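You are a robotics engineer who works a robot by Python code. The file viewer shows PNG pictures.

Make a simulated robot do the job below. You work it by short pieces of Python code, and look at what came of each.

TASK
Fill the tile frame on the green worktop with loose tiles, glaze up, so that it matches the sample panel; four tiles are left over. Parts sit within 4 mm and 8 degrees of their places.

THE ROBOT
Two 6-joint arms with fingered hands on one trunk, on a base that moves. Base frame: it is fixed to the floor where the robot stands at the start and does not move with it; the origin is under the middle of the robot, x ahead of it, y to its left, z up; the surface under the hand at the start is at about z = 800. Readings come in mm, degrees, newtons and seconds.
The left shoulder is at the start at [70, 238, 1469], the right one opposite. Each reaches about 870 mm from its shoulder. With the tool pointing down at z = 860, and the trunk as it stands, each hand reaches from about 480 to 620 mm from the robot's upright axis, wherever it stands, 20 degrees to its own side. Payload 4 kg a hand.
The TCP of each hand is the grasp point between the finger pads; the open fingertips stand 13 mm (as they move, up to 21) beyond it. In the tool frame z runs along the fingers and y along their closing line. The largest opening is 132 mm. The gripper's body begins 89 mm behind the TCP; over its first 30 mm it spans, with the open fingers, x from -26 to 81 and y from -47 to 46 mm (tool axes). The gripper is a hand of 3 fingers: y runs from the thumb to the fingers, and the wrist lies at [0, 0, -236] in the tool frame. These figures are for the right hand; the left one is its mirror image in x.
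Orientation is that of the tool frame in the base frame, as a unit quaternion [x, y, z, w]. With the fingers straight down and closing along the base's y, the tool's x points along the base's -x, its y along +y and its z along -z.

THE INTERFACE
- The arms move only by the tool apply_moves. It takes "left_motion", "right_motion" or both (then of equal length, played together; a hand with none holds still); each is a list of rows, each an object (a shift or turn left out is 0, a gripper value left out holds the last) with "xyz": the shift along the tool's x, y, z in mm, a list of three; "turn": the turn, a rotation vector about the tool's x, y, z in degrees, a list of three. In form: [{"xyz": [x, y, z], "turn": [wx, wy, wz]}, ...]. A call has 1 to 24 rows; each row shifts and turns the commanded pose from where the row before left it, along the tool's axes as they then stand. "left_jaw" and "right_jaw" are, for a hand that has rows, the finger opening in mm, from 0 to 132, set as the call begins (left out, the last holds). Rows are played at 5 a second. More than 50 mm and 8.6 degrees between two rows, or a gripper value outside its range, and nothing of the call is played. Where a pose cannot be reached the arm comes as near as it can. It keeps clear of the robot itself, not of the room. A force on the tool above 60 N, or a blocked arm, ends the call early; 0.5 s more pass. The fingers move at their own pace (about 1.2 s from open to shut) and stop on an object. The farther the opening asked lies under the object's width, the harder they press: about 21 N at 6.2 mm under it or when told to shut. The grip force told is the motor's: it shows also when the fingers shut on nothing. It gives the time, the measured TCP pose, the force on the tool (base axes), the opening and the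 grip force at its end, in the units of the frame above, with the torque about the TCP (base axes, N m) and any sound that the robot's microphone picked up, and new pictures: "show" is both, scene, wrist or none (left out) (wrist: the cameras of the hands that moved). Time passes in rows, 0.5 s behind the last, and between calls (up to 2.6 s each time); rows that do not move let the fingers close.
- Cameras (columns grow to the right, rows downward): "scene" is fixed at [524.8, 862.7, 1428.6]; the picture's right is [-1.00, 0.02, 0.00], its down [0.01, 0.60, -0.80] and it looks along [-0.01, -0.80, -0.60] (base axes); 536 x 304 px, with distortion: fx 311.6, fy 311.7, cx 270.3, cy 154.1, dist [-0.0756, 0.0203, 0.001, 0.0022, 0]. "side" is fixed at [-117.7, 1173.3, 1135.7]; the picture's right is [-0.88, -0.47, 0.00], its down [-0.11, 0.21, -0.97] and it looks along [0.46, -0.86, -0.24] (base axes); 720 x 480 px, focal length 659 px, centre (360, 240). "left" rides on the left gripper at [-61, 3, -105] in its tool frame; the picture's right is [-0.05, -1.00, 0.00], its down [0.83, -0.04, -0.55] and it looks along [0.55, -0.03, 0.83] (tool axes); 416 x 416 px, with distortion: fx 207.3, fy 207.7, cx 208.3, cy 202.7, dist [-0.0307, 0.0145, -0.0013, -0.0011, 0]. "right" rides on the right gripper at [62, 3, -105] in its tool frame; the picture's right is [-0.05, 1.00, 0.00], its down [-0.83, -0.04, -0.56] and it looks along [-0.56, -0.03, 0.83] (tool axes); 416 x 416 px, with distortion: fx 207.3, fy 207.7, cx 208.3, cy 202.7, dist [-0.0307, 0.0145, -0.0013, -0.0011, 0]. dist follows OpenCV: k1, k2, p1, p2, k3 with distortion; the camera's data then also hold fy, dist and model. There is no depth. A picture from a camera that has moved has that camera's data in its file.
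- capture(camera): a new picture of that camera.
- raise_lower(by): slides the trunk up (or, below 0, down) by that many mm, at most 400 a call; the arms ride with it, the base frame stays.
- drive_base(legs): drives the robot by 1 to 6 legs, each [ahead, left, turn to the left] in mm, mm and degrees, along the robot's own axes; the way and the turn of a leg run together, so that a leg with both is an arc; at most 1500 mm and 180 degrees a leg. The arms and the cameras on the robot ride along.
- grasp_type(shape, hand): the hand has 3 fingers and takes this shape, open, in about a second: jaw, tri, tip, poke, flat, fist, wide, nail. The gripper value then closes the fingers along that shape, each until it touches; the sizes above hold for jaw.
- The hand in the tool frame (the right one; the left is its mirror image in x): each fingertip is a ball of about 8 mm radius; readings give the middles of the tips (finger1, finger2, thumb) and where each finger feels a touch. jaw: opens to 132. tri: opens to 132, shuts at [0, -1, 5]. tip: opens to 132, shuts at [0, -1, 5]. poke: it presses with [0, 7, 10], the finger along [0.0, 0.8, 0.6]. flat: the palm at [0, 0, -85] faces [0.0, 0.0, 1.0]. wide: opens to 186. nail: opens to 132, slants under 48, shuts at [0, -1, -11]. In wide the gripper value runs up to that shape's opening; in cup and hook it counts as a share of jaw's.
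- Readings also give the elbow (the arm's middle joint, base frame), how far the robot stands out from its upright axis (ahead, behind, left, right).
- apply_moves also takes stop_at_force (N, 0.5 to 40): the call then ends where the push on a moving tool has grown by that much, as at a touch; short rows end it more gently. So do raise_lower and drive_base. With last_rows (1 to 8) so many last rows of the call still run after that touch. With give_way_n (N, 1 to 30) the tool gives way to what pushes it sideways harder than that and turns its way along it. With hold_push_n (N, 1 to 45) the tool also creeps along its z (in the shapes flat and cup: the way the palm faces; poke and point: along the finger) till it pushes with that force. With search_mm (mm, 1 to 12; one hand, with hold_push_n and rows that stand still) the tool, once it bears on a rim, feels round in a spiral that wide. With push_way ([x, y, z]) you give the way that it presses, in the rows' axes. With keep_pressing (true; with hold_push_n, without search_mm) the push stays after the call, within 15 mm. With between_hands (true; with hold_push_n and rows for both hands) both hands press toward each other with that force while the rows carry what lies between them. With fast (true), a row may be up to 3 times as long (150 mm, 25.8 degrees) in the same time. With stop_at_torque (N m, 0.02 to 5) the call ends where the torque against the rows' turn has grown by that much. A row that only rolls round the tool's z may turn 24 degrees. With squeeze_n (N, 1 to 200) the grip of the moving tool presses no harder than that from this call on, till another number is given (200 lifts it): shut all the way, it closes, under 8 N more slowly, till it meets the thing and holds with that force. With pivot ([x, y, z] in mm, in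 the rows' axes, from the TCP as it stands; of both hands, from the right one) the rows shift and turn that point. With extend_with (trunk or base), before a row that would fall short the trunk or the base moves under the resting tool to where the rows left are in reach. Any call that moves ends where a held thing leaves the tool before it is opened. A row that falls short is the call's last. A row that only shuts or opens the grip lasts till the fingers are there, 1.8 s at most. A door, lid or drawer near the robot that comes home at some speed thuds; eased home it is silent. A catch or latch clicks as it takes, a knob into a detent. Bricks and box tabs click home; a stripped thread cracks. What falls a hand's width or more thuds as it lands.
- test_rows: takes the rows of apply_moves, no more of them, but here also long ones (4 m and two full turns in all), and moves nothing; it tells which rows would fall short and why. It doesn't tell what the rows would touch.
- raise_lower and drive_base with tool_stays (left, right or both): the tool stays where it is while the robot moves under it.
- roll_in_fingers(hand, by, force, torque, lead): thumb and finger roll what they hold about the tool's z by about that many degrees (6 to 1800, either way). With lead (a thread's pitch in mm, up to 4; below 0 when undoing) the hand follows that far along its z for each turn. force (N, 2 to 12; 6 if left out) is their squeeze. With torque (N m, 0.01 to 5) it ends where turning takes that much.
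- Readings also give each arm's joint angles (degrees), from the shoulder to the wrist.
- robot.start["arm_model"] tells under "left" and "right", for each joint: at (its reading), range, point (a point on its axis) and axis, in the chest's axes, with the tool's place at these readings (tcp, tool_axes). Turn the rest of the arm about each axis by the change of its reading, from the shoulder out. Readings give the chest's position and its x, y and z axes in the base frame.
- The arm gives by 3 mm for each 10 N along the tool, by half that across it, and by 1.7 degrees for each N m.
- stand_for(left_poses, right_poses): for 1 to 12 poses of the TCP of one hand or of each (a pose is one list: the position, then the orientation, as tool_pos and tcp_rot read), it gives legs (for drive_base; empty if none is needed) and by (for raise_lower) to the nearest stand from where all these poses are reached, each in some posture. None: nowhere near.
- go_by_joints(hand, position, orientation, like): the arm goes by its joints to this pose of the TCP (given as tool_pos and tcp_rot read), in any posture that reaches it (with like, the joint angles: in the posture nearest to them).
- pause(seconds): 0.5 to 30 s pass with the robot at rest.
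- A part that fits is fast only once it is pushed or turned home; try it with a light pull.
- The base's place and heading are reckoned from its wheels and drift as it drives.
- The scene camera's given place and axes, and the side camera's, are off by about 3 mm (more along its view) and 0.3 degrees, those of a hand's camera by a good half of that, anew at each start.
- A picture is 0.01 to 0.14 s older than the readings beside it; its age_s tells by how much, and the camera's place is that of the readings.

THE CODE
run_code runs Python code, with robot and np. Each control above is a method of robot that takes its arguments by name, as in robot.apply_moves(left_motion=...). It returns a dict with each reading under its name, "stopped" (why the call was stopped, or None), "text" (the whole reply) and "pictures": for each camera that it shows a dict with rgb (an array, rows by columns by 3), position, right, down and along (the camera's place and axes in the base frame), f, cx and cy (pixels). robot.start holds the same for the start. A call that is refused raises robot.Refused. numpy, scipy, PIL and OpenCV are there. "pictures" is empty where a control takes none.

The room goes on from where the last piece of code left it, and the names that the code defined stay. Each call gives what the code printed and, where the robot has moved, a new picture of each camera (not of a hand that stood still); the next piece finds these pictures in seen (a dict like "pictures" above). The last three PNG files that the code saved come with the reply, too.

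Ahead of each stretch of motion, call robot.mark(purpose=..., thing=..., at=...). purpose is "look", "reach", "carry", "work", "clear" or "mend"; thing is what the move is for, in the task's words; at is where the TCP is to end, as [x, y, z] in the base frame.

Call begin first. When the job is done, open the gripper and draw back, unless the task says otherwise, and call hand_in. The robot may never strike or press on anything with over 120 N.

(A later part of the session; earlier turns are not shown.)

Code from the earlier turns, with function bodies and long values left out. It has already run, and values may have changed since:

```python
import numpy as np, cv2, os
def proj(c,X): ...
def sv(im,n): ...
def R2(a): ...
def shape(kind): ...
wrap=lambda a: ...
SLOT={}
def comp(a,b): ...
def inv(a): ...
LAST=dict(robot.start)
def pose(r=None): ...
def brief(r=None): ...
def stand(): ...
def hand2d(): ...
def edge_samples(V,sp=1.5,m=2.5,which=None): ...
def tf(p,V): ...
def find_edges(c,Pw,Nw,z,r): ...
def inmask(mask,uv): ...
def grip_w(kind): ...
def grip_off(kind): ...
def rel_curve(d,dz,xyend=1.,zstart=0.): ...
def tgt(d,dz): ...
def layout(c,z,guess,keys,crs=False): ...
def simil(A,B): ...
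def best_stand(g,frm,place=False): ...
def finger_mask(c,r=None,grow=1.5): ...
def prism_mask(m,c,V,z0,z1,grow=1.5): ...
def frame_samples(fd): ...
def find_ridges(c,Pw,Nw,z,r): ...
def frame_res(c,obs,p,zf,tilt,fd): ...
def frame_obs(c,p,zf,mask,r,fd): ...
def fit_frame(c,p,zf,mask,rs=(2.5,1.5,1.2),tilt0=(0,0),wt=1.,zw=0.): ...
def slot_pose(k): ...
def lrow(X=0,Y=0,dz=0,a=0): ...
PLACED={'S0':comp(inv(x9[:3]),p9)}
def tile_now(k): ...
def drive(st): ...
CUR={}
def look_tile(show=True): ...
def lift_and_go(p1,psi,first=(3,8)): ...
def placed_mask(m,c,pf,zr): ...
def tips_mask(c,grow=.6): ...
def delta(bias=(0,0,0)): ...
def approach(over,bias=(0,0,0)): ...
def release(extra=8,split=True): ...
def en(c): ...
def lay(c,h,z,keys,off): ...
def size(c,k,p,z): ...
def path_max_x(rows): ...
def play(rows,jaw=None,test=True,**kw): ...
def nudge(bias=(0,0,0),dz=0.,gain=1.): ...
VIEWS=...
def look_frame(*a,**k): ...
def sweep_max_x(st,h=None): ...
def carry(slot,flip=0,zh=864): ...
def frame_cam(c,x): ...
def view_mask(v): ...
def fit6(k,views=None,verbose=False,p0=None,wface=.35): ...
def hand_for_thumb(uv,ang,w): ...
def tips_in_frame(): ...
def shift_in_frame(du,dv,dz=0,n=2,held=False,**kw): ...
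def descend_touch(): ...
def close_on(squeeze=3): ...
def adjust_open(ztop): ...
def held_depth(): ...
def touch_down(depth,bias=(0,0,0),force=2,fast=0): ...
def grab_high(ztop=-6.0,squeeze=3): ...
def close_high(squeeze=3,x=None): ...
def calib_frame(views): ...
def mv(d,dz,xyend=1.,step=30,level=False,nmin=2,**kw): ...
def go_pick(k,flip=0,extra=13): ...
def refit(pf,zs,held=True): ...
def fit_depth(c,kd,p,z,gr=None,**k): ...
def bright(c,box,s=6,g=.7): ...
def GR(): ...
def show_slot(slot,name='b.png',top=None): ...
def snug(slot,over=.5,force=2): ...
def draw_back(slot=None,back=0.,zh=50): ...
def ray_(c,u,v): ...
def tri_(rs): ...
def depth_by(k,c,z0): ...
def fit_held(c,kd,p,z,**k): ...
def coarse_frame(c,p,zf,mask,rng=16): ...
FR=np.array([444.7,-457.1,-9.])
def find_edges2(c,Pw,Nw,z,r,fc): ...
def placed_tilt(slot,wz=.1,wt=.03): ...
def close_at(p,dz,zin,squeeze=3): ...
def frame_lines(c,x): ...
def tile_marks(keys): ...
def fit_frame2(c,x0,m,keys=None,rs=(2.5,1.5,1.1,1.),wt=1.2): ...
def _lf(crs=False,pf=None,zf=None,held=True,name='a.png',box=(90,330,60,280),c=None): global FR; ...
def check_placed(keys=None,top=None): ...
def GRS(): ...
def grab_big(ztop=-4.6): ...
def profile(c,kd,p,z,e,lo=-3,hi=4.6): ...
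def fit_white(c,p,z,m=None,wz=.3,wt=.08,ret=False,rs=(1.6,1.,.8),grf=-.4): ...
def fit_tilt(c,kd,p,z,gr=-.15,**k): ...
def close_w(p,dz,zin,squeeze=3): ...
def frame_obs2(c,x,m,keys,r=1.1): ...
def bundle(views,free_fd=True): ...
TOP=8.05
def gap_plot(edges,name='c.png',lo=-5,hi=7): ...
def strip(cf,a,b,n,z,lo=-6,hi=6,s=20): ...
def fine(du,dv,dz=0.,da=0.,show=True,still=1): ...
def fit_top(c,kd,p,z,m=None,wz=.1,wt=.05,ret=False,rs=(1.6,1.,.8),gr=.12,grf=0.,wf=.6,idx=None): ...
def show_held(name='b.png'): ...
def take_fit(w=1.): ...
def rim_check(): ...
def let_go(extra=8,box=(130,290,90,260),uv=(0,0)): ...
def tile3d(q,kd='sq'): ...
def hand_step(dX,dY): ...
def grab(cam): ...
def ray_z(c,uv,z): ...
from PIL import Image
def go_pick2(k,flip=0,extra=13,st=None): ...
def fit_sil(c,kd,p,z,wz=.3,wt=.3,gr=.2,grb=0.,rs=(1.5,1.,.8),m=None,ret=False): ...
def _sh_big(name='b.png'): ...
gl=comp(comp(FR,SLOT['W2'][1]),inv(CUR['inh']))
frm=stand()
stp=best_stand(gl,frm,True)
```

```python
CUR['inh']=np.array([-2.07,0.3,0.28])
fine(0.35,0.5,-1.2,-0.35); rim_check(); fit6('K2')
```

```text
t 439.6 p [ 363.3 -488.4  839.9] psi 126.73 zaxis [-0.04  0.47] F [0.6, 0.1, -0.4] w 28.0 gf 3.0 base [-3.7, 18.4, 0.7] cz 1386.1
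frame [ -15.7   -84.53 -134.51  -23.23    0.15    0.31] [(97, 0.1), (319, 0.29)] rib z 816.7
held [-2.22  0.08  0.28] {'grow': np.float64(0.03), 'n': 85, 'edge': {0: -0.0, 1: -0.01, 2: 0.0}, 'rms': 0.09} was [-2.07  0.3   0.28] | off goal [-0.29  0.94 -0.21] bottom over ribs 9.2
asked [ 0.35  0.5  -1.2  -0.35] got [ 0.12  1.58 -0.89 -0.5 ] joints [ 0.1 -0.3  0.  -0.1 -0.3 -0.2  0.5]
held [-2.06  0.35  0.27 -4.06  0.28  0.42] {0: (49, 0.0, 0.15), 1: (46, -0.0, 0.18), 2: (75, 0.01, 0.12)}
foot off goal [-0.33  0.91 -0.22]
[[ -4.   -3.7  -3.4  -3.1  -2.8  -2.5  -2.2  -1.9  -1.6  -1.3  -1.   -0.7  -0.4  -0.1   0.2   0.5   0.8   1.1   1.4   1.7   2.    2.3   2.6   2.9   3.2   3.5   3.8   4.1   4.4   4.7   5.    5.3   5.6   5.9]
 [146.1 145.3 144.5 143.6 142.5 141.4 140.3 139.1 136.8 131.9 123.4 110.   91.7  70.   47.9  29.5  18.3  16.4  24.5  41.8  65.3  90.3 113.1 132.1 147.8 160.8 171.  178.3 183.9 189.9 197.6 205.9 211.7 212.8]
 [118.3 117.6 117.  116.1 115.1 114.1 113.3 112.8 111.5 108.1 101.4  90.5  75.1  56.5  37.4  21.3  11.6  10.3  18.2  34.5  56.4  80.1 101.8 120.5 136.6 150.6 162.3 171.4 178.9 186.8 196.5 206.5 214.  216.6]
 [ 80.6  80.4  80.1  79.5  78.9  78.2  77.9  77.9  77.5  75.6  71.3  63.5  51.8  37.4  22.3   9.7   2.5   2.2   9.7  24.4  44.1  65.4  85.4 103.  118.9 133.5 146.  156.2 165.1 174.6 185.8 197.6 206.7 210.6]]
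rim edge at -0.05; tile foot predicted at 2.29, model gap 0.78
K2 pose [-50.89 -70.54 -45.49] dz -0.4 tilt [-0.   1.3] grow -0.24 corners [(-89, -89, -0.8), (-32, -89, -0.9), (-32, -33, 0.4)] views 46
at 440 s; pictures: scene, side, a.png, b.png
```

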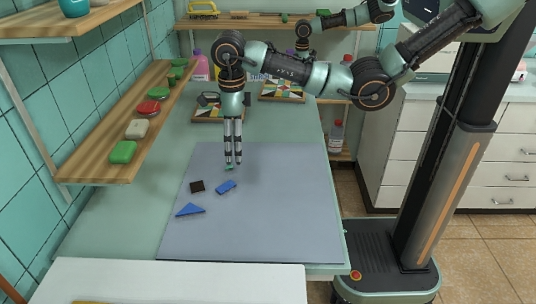

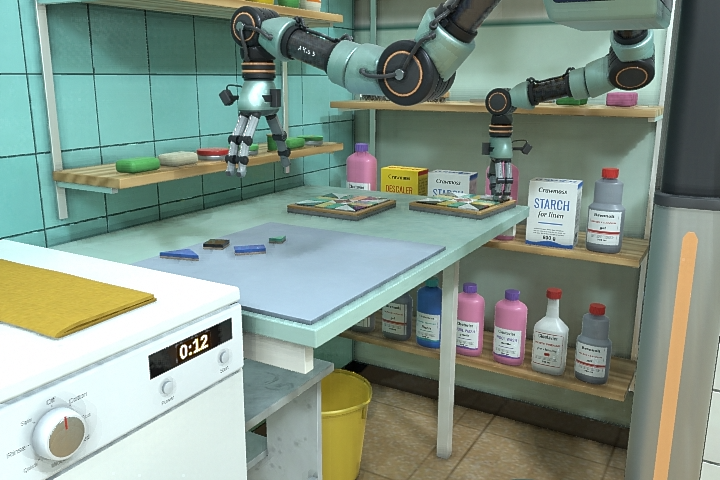

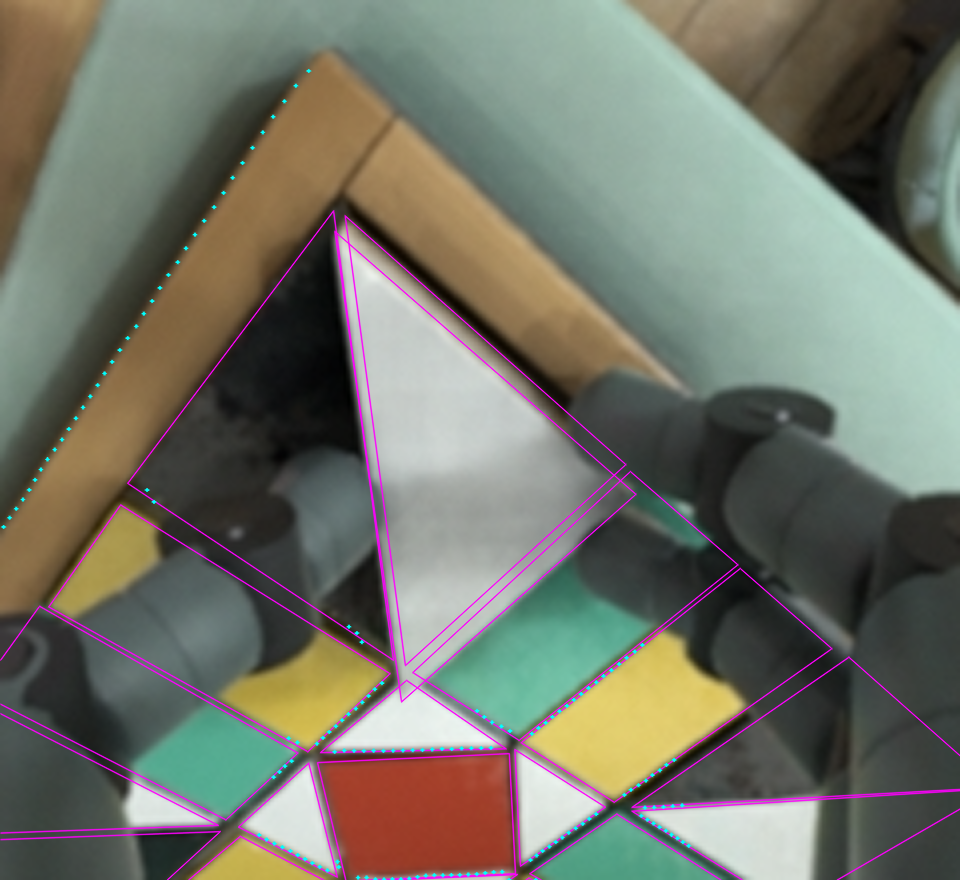

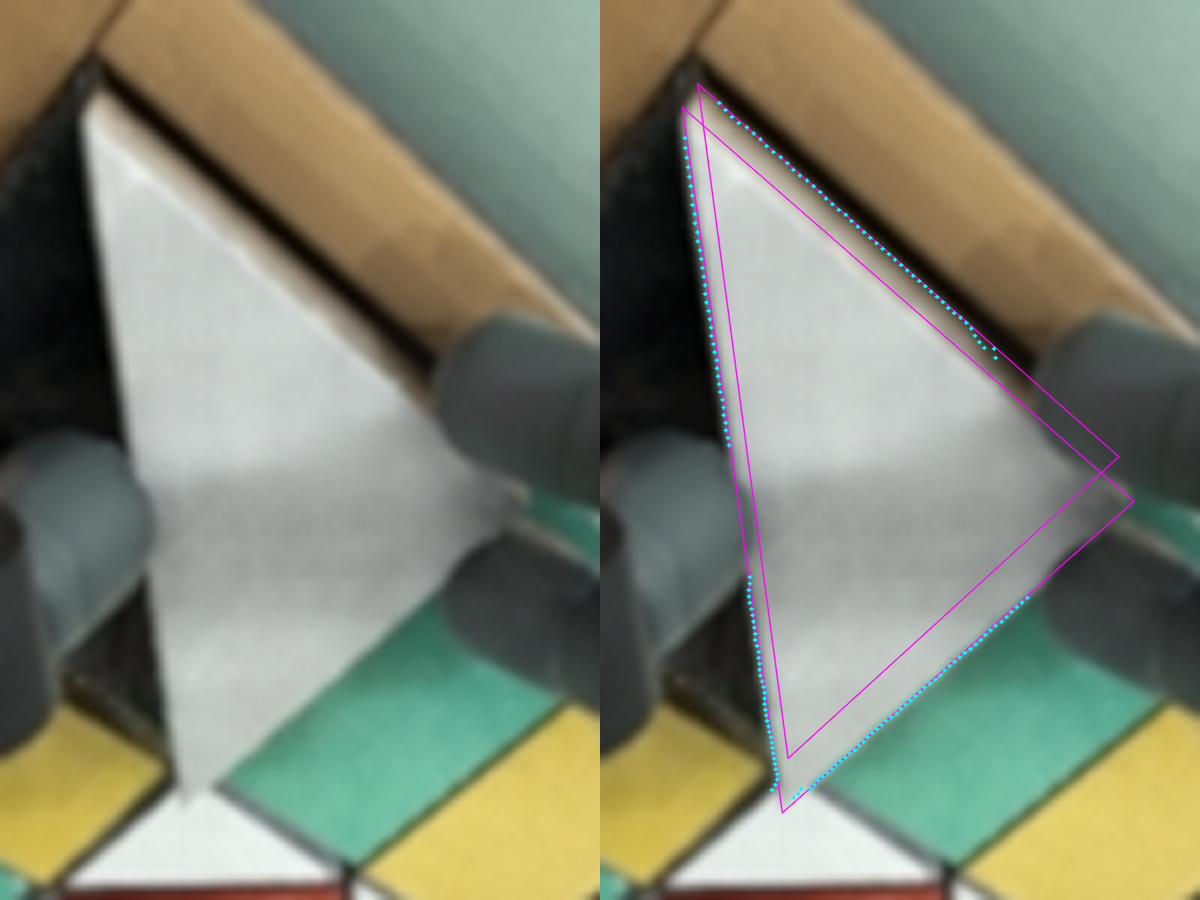

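```python
fine(0.2,-0.6,-0.5,0); rim_check()
```

```text
t 440.1 p [ 363.8 -490.3  837.7] psi 126.73 zaxis [-0.04  0.47] F [0.4, 0.0, -0.5] w 28.0 gf 2.7 base [-3.7, 18.4, 0.7] cz 1386.1
frame [ -14.82  -85.36 -134.47  -22.59    0.13    0.14] [(84, 0.11), (326, 0.27)] rib z 815.1
held [-2.22  0.07  0.34] {'grow': np.float64(0.03), 'n': 84, 'edge': {0: 0.0, 1: 0.02, 2: -0.01}, 'rms': 0.07} was [-2.07  0.3   0.28] | off goal [-0.3  -0.22 -0.25] bottom over ribs 8.5
asked [ 0.2 -0.6 -0.5  0. ] got [-0.01 -1.16 -0.64 -0.04] joints [ 0.2 -0.1  0.  -0.3  0.   0.1 -0.3]
held [-2.06  0.38  0.29 -4.05  0.22  0.3 ] {0: (48, -0.0, 0.15), 1: (48, -0.0, 0.2), 2: (76, 0.0, 0.12)}
foot off goal [-0.37 -0.27 -0.24]
[[ -4.   -3.7  -3.4  -3.1  -2.8  -2.5  -2.2  -1.9  -1.6  -1.3  -1.   -0.7  -0.4  -0.1   0.2   0.5   0.8   1.1   1.4   1.7   2.    2.3   2.6   2.9   3.2   3.5   3.8   4.1   4.4   4.7   5.    5.3   5.6   5.9]
 [133.1 132.4 131.9 131.  129.9 128.9 127.8 126.1 122.8 116.1 104.5  88.   68.1  47.3  29.4  17.2  12.8  16.9  29.7  49.2  71.8  93.5 111.8 126.7 139.1 149.5 157.3 163.2 168.9 176.2 184.4 190.9 193.4 191.7]
 [108.  107.4 106.9 106.1 105.3 104.5 103.7 102.5 100.2  95.   85.6  71.7  54.7  36.9  21.6  11.3   7.7  11.7  23.6  41.8  63.   83.6 101.5 116.5 129.7 141.1 150.4 157.8 165.4 174.4 184.3 192.4 196.3 195.7]
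 [ 73.4  72.9  72.6  72.   71.4  71.   71.   70.9  70.1  66.8  60.1  49.7  36.4  22.3  10.2   2.4   0.2   4.   14.7  31.1  50.3  69.2  85.9 100.5 113.9 125.9 136.1 144.7 153.5 164.  175.5 185.1 190.3 191. ]]
rim edge at -0.35; tile foot predicted at 2.12, model gap 0.74
at 440 s; pictures: scene, side, a.png, b.png
```

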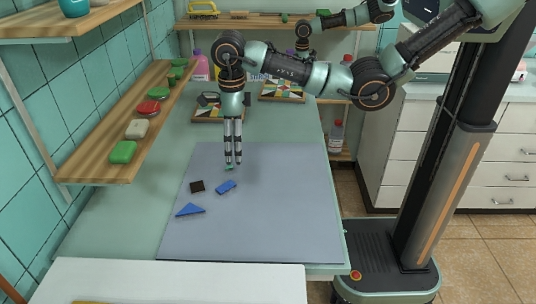

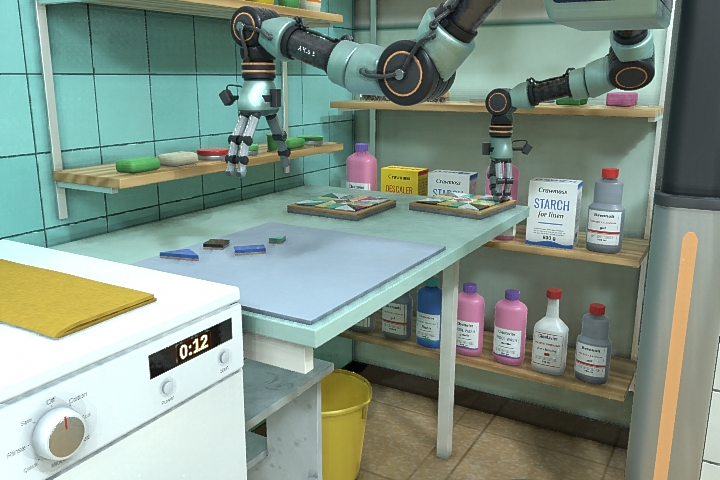

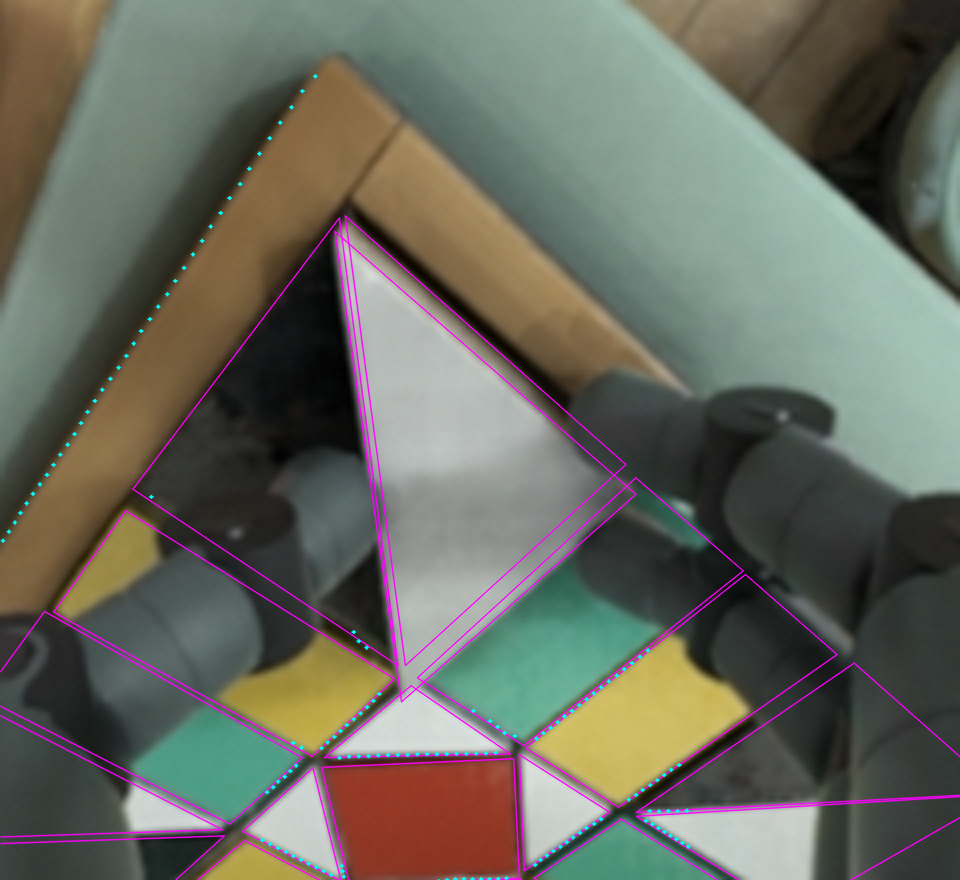

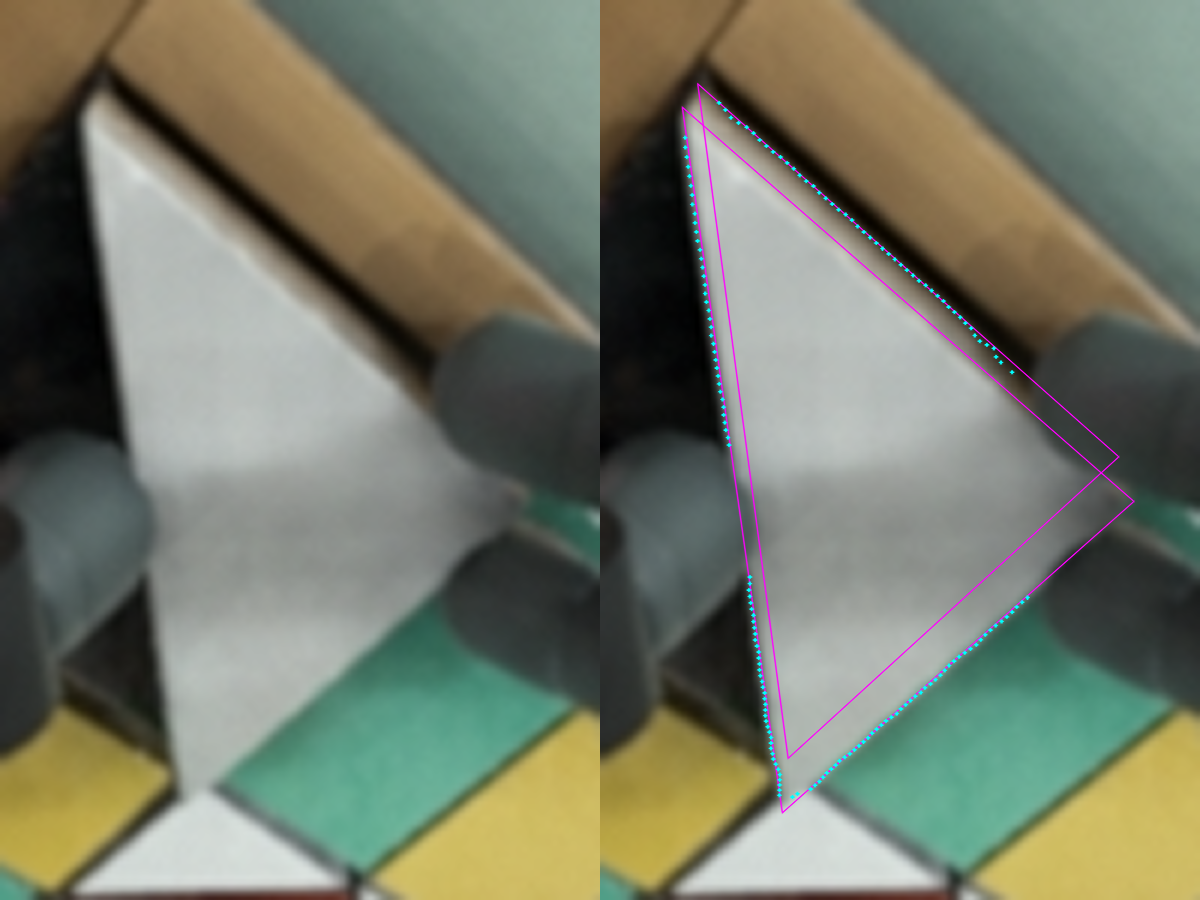

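```python
let_go(8)
```

```text
t 441.1 p [ 363.8 -490.2  837.8] psi 126.73 zaxis [-0.04  0.47] F [0.5, -0.4, 0.9] w 34.4 gf 0.1 base [-3.7, 18.4, 0.7] cz 1386.1
None []
frame [ -14.87  -85.27 -134.48  -22.62    0.13    0.18] [(77, 0.11), (350, 0.27)] rib z 815.2
hand moved [0.03 0.09 0.01] before [-70.06 -50.91 134.75]
W2 [-71.05 -49.78 134.8 ] off [-1.29  0.91 -0.2 ] {'grow': np.float64(0.07), 'n': 111, 'edge': {0: -0.0, 1: -0.0, 2: -0.0}, 'rms': 0.0}
at 441 s; pictures: scene, right, side, a.png, b.png
```

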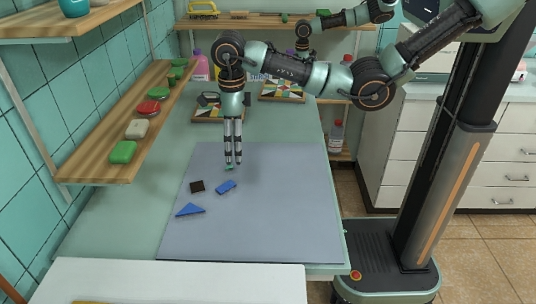

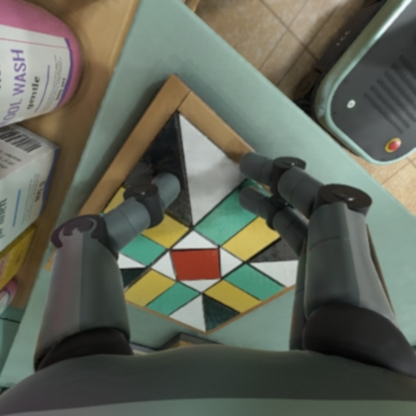

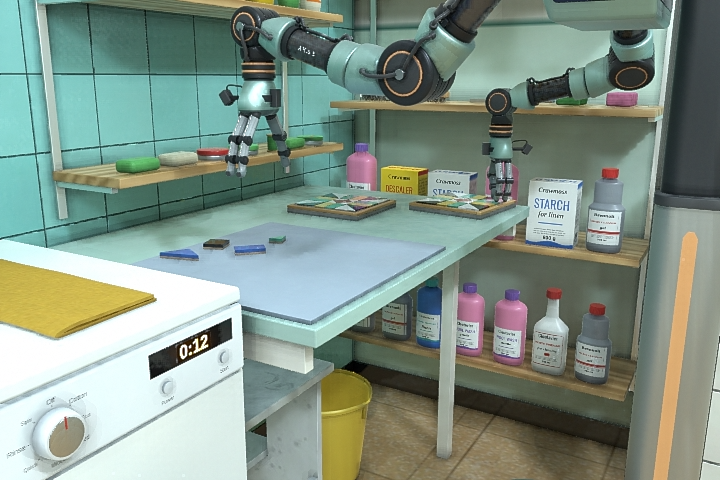

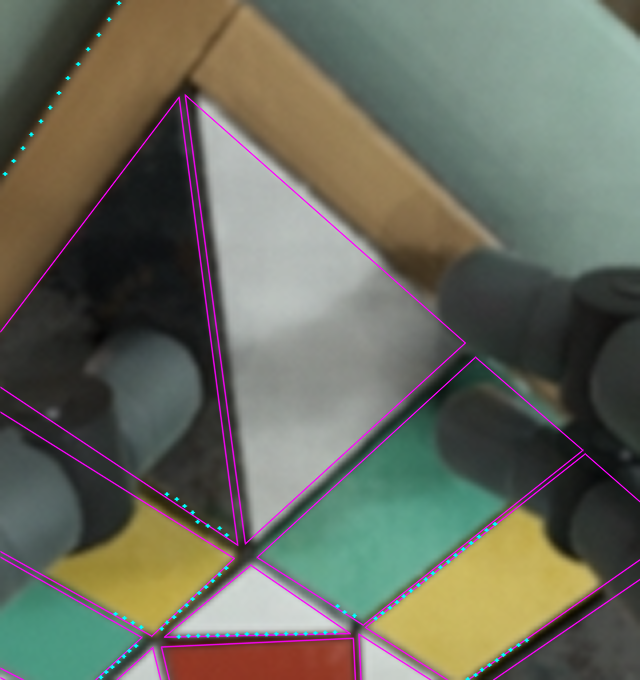

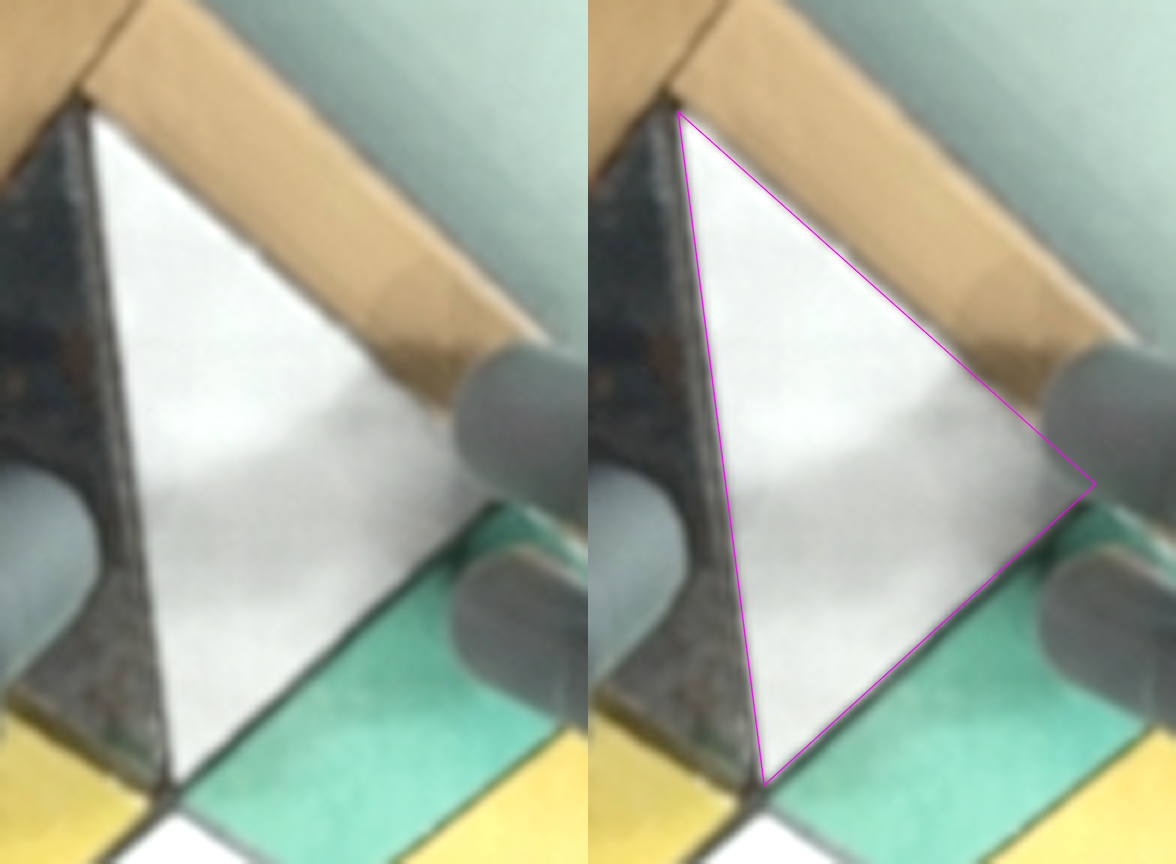

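```python
draw_back()
```

```text
t 442.3 p [ 374.6 -482.9  865.4] psi 126.73 zaxis [-0.04  0.47] F [-0.3, 0.5, -0.3] w 34.6 gf 0.2 base [-3.7, 18.4, 0.7] cz 1386.1
frame [ -14.51  -72.54 -134.47  -49.38    0.18    0.31] [(142, 0.12), (383, 0.28)] rib z 816.0
W2 [-70.92 -49.83 134.81] off [-1.16  0.86 -0.19] {'grow': np.float64(0.11), 'n': 120, 'edge': {0: 0.0, 1: -0.01, 2: 0.0}, 'rms': 0.01}
W2 pose [-70.72 -49.81 135.06] dz -1.4 tilt [-0.5  3.2] grow 0.12 corners [(-33, -31, -0.7), (-89, -31, -0.2), (-89, -87, -3.4)] views 2
at 442 s; pictures: scene, right, side, a.png, b.png
```

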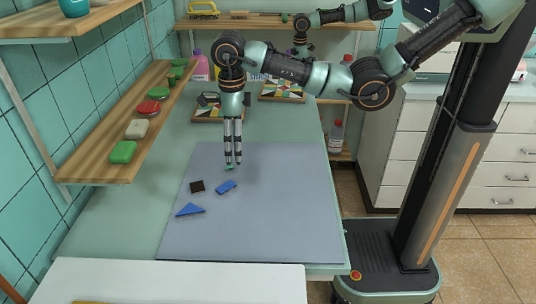

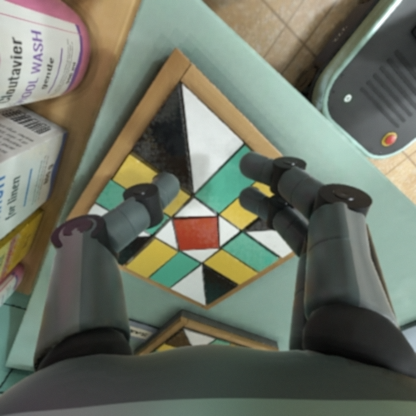

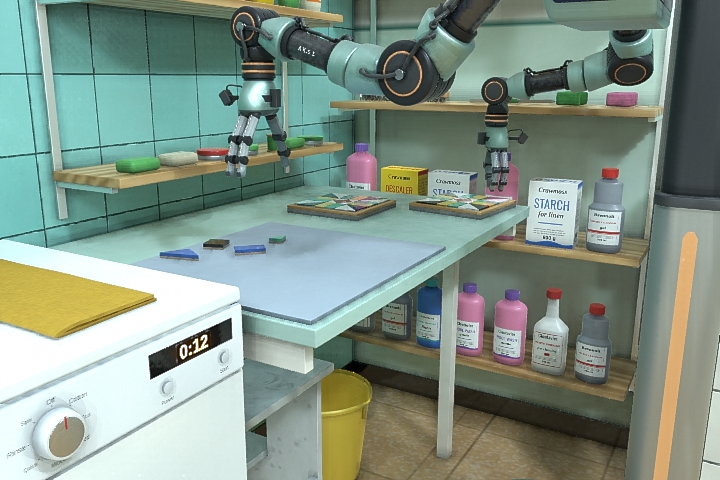

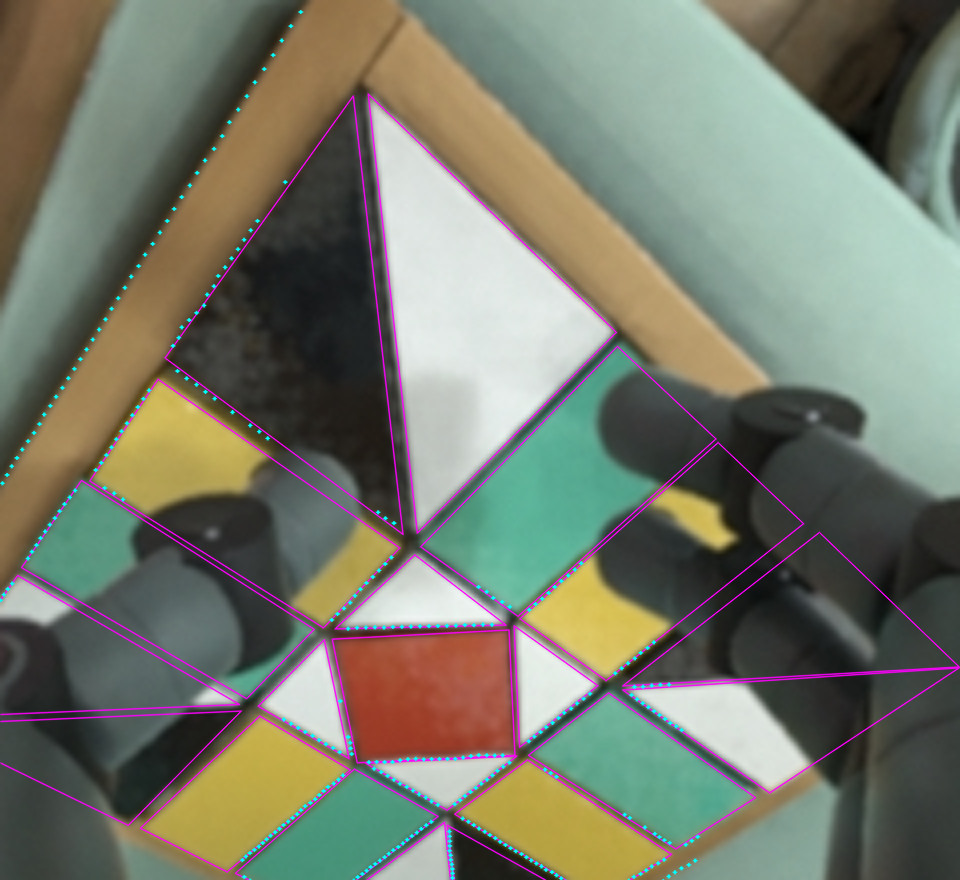

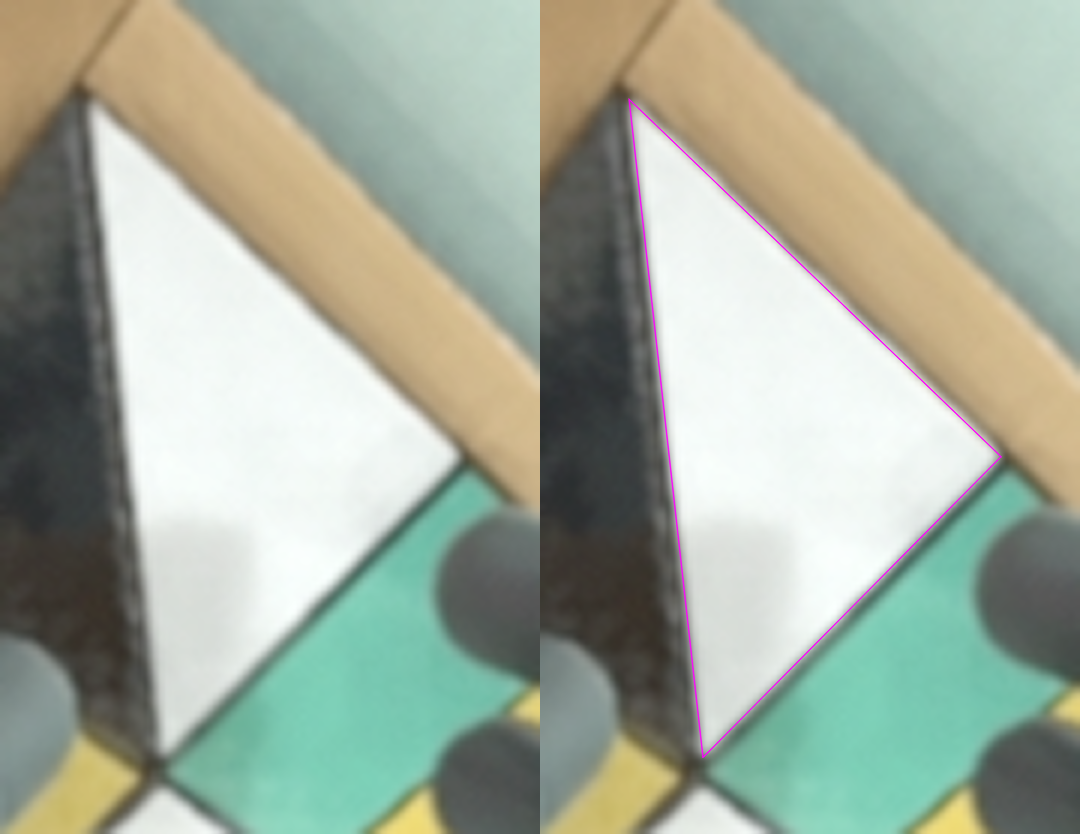

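```python
p0=pose()[0]; h0=hand2d(); x0=CUR['x'].copy(); goal=[385,-425,985]
rows=lift_and_go(goal,90,first=(14,))
robot.mark(purpose='clear',thing='tile frame',at=goal)
play(rows+[lrow()],jaw=132); brief(); print(LAST['stopped'])
d=comp(inv(h0),hand2d()); dz=pose()[0][2]-p0[2]
look_frame(pf=comp(inv(d),x0[:3]),zf=x0[3]-dz,held=False,box=(70,330,40,260))
Image.fromarray(CUR['c']['rgb']).resize((1248,1248),Image.BICUBIC).save('b.png')
```

```text
t 444.7 p [ 383.7 -425.5  985.2] psi 90.11 zaxis [ 0.11 -0.23] F [0.2, 0.5, 1.0] w 131.3 gf 0.0 base [-3.7, 18.4, 0.7] cz 1386.0
None
frame [ -24.33  -57.35  -97.8  -168.77    0.11   -0.03] [(236, 0.2), (667, 0.26)] rib z 816.4
at 445 s; pictures: scene, right, side, a.png, b.png
```

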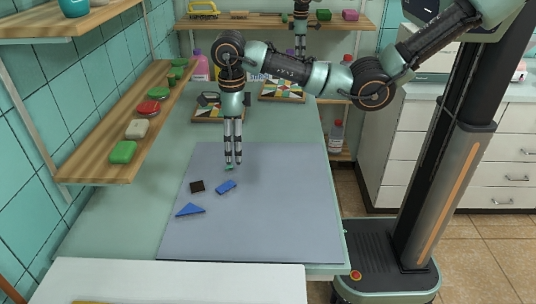

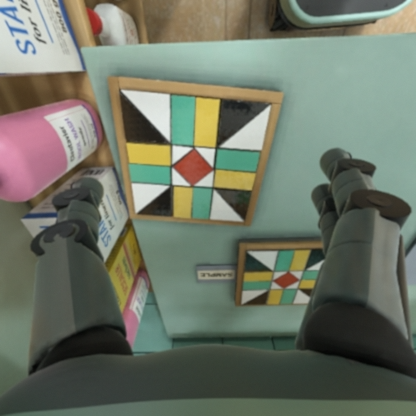

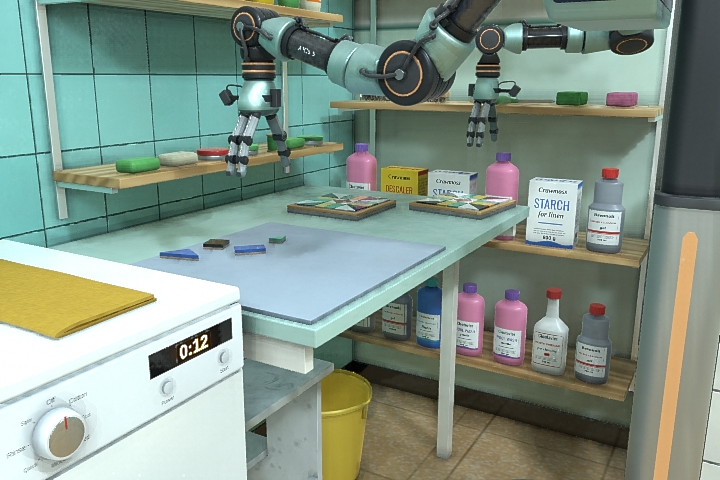

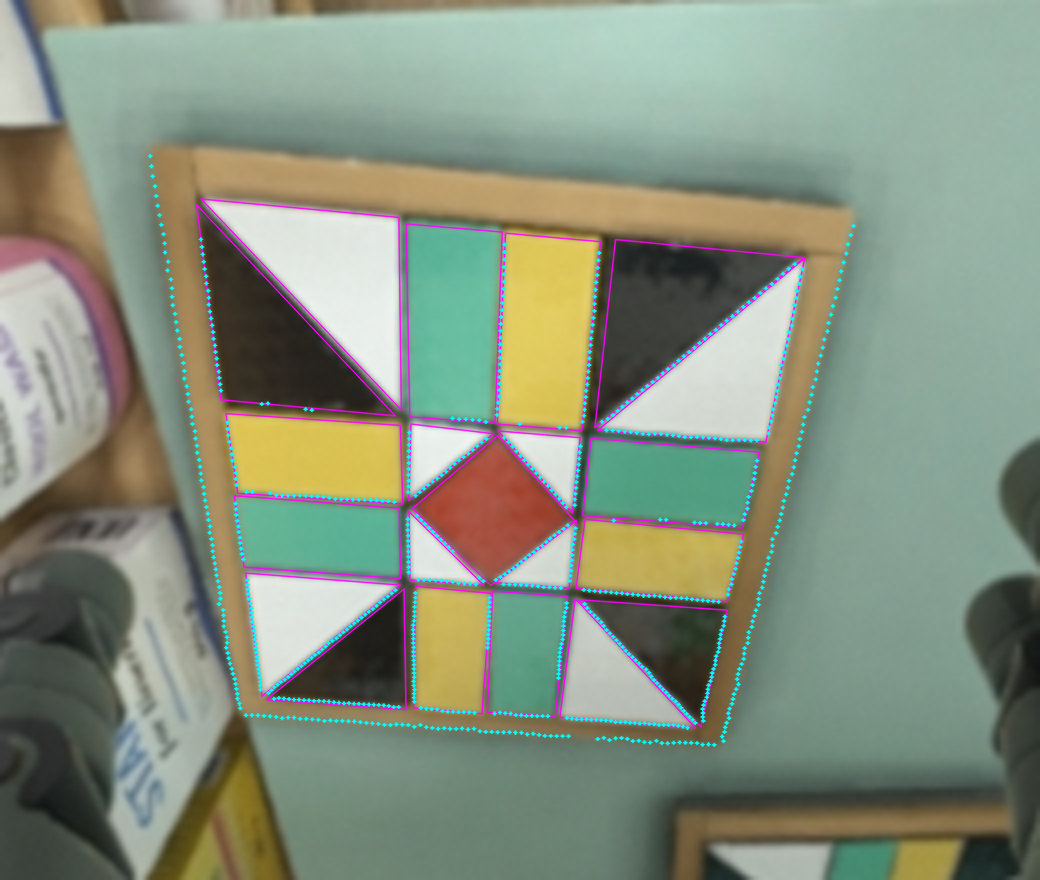

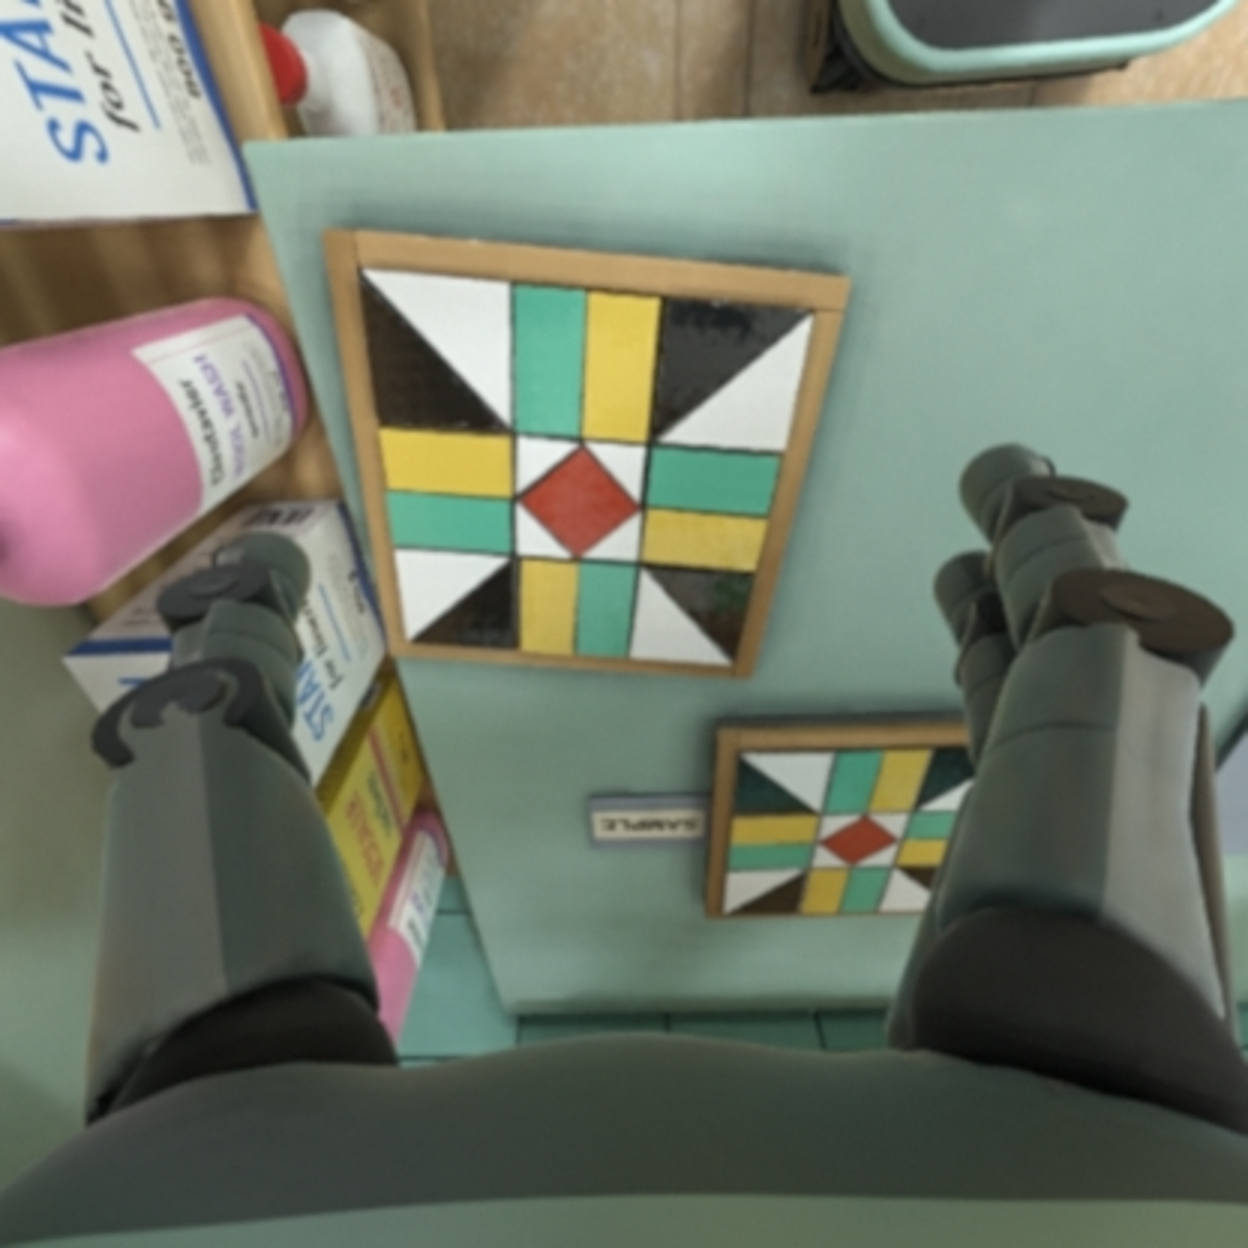

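```python
nom={}
for i in range(4):
    Rr=R2(90*i)
    for n,p,a in (('S',(19.7,19.7),45),('G',(60.2,14.7),90),('Y',(60.2,-14.7),90),('K',(50.45,70.0),135),('W',(70.0,50.45),-45)):
        nom[n+str(i)]=np.r_[Rr@np.array(p),wrap(a+90*i)]
nom['R']=np.array([0,0,45.])
import io,contextlib
for k in sorted(nom):
    with contextlib.redirect_stdout(io.StringIO()): x=fit6(k)
    sym=90 if k=='R' else 180 if k[0] in 'GY' else 360
    da=(x[2]-nom[k][2]+sym/2)%sym-sym/2
    print(k,'off %.1f mm  %.1f deg  dz %.1f  tilt %.1f'%(np.hypot(*(x[:2]-nom[k][:2])),da,x[3],np.hypot(*x[4:6])))
print(len(PLACED), LAST['right_gripper_width'], LAST['left_gripper_width'])
```

```text
G0 off 0.7 mm  0.2 deg  dz -0.5  tilt 0.2
G1 off 1.0 mm  0.2 deg  dz -0.4  tilt 0.2
G2 off 0.3 mm  0.3 deg  dz -0.4  tilt 1.2
G3 off 0.6 mm  0.0 deg  dz -0.2  tilt 0.6
K0 off 1.0 mm  -0.7 deg  dz -0.8  tilt 1.0
K1 off 0.7 mm  -0.5 deg  dz -0.3  tilt 1.7
K2 off 0.9 mm  -0.5 deg  dz -0.6  tilt 1.5
K3 off 0.7 mm  -0.5 deg  dz -0.7  tilt 1.0
R off 0.5 mm  -0.3 deg  dz -0.5  tilt 0.3
S0 off 0.9 mm  -0.0 deg  dz -0.3  tilt 0.3
S1 off 1.3 mm  0.1 deg  dz -0.3  tilt 0.3
S2 off 0.2 mm  -2.1 deg  dz -0.3  tilt 0.6
S3 off 0.6 mm  0.0 deg  dz -0.4  tilt 0.5
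W0 off 0.5 mm  -0.8 deg  dz -0.3  tilt 0.5
W1 off 0.9 mm  1.0 deg  dz -0.7  tilt 1.4
W2 off 1.4 mm  -0.6 deg  dz 1.2  tilt 4.0
W3 off 0.4 mm  -0.2 deg  dz -0.3  tilt 0.2
Y0 off 0.8 mm  -1.3 deg  dz -0.0  tilt 0.8
Y1 off 0.5 mm  -1.2 deg  dz -0.2  tilt 0.4
Y2 off 1.0 mm  0.5 deg  dz -0.6  tilt 1.1
Y3 off 0.6 mm  0.8 deg  dz -0.3  tilt 0.9
21 131.3 132.1
at 445 s; pictures: none, as the robot has not moved
```

```python
x=fit6('W2',verbose=True)
vs=[v for v in VIEWS if 'W2' in v[4]]
def edges_of(k,v,p,z=TOP-.35):
    kd=SLOT[k][0]; P,N,I=edge_samples(shape(kd),1.5,4); c=frame_cam(v[0],v[1]); Nw=N@R2(p[2]).T; Pw=tf(p[:3],P)+.1*Nw
    d,gq,ok,_=find_edges(c,Pw,Nw,z*np.ones(len(P)),1.5); ok&=~inmask(view_mask(v),proj(c,np.c_[Pw,z*np.ones(len(P))]))&(gq>8)
    out={}
    for i in range(3):
        m=ok&(I==i)
        if m.sum()>8:
            s=np.arange(len(I))[m]; s=(s-s.mean())*1.5; a=np.polyfit(s,d[m],1); out[i]=(round(a[1],2),round(np.degrees(a[0]),2),round(float(np.median(((c['position'][:2]-Pw[m])*Nw[m]).sum(1))/(c['position'][2]-z)),2))
    return c['position'].round(),out
for k in ('W2','W1'):
    print(k,PLACED[k].round(2))
    for v in VIEWS:
        if k in v[4]: print('  ',*edges_of(k,v,PLACED[k]))
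ims=[]
for v in vs:
    c=frame_cam(v[0],v[1]); U,Vv=np.meshgrid(np.arange(-104,-20,.16),np.arange(-104,-20,.16)); uv=proj(c,np.c_[U.ravel(),Vv.ravel(),np.full(U.size,TOP-.35)]).astype(np.float32).reshape(*U.shape,2)
    ims.append(cv2.remap(c['rgb'],uv[...,0],uv[...,1],cv2.INTER_CUBIC))
sv(np.hstack(ims),'a.png')
```

```text
W2 pose [-71.23 -49.83 134.36] dz 1.2 tilt [ 1.2 -3.8] grow -0.01 corners [(-34, -32, 0.8), (-90, -31, -0.4), (-90, -87, 3.3)] views 3
   0 [-117.  -90.  129.] {0: -0.1, 1: 0.3, 2: -0.1}
   1 [-108.  -82.  155.] {0: 0.0, 1: -0.0, 2: 0.1}
   2 [-122.   11.  275.] {0: -0.0, 1: -0.1, 2: 0.1}
W2 [-70.92 -49.83 134.81]
   [-117.  -90.  129.] {0: (np.float64(0.03), np.float64(-0.07), -0.49), 1: (np.float64(0.08), np.float64(0.25), 0.23), 2: (np.float64(-0.15), np.float64(-0.01), -0.14)}
   [-108.  -82.  155.] {0: (np.float64(0.02), np.float64(0.08), -0.35), 1: (np.float64(0.01), np.float64(-0.07), 0.12), 2: (np.float64(0.01), np.float64(0.02), -0.11)}
   [-122.   11.  275.] {0: (np.float64(-0.23), np.float64(0.69), 0.16), 1: (np.float64(-0.06), np.float64(-0.08), 0.12), 2: (np.float64(0.57), np.float64(0.04), -0.35)}
W1 [-51.33  70.15  45.9 ]
   [-90. 118. 128.] {0: (np.float64(0.02), np.float64(-0.13), -0.47), 1: (np.float64(0.12), np.float64(0.04), 0.24), 2: (np.float64(-0.27), np.float64(0.0), -0.17)}
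   [-82. 109. 155.] {0: (np.float64(0.0), np.float64(0.04), -0.33), 1: (np.float64(-0.04), np.float64(0.06), 0.14), 2: (np.float64(-0.02), np.float64(-0.03), -0.14)}
   [  9.  -6. 155.] {}
   [ -0. -12. 130.] {}
   [ -0. -13. 129.] {}
   [ -1. -13. 129.] {}
   [ -1. -13. 130.] {}
   [ 11. -13. 156.] {}
   [-84. -66. 154.] {}
   [-117.  -91.  130.] {0: (np.float64(-0.05), np.float64(-0.32), -0.71)}
   [-117.  -89.  129.] {0: (np.float64(-0.13), np.float64(0.24), -0.71)}
   [-117.  -90.  129.] {0: (np.float64(-0.33), np.float64(0.12), -0.72)}
   [-117.  -90.  129.] {0: (np.float64(-0.27), np.float64(0.04), -0.72)}
   [-108.  -82.  155.] {0: (np.float64(-0.11), np.float64(-0.21), -0.52)}
   [-122.   11.  275.] {0: (np.float64(-0.12), np.float64(0.24), -0.34), 1: (np.float64(0.02), np.float64(-0.27), -0.29), 2: (np.float64(0.43), np.float64(0.25), 0.29)}
at 445 s; pictures: a.png
```

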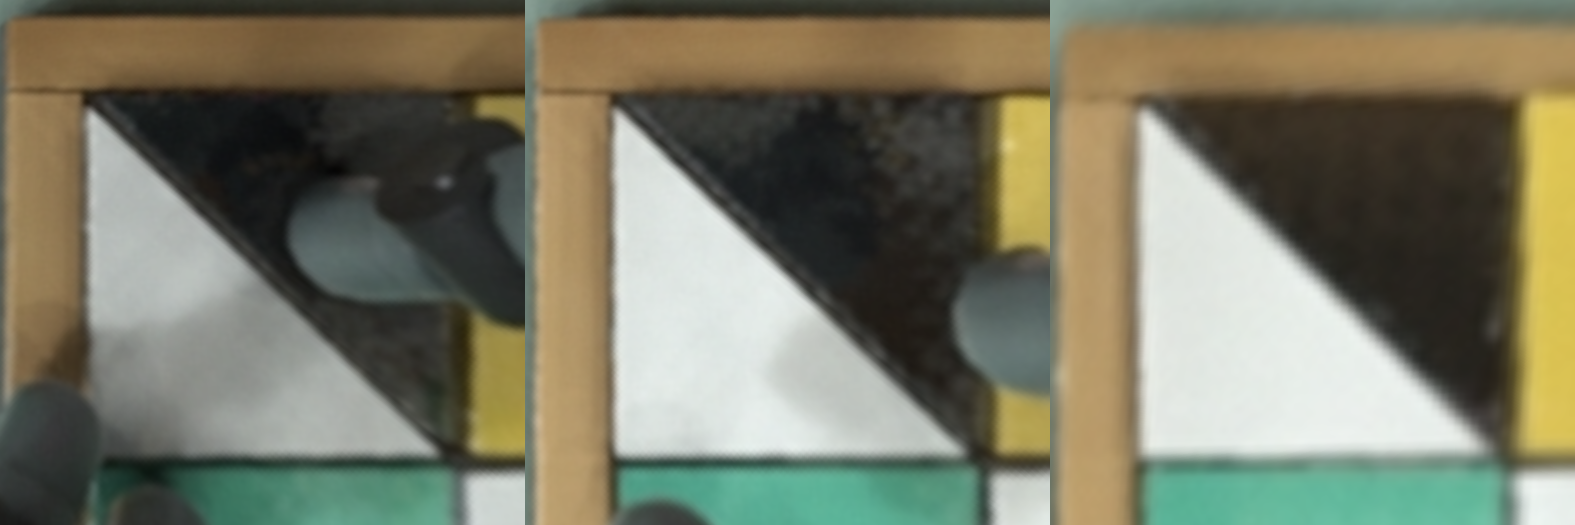

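Request:
hand_in()

```text
Handed in.
```

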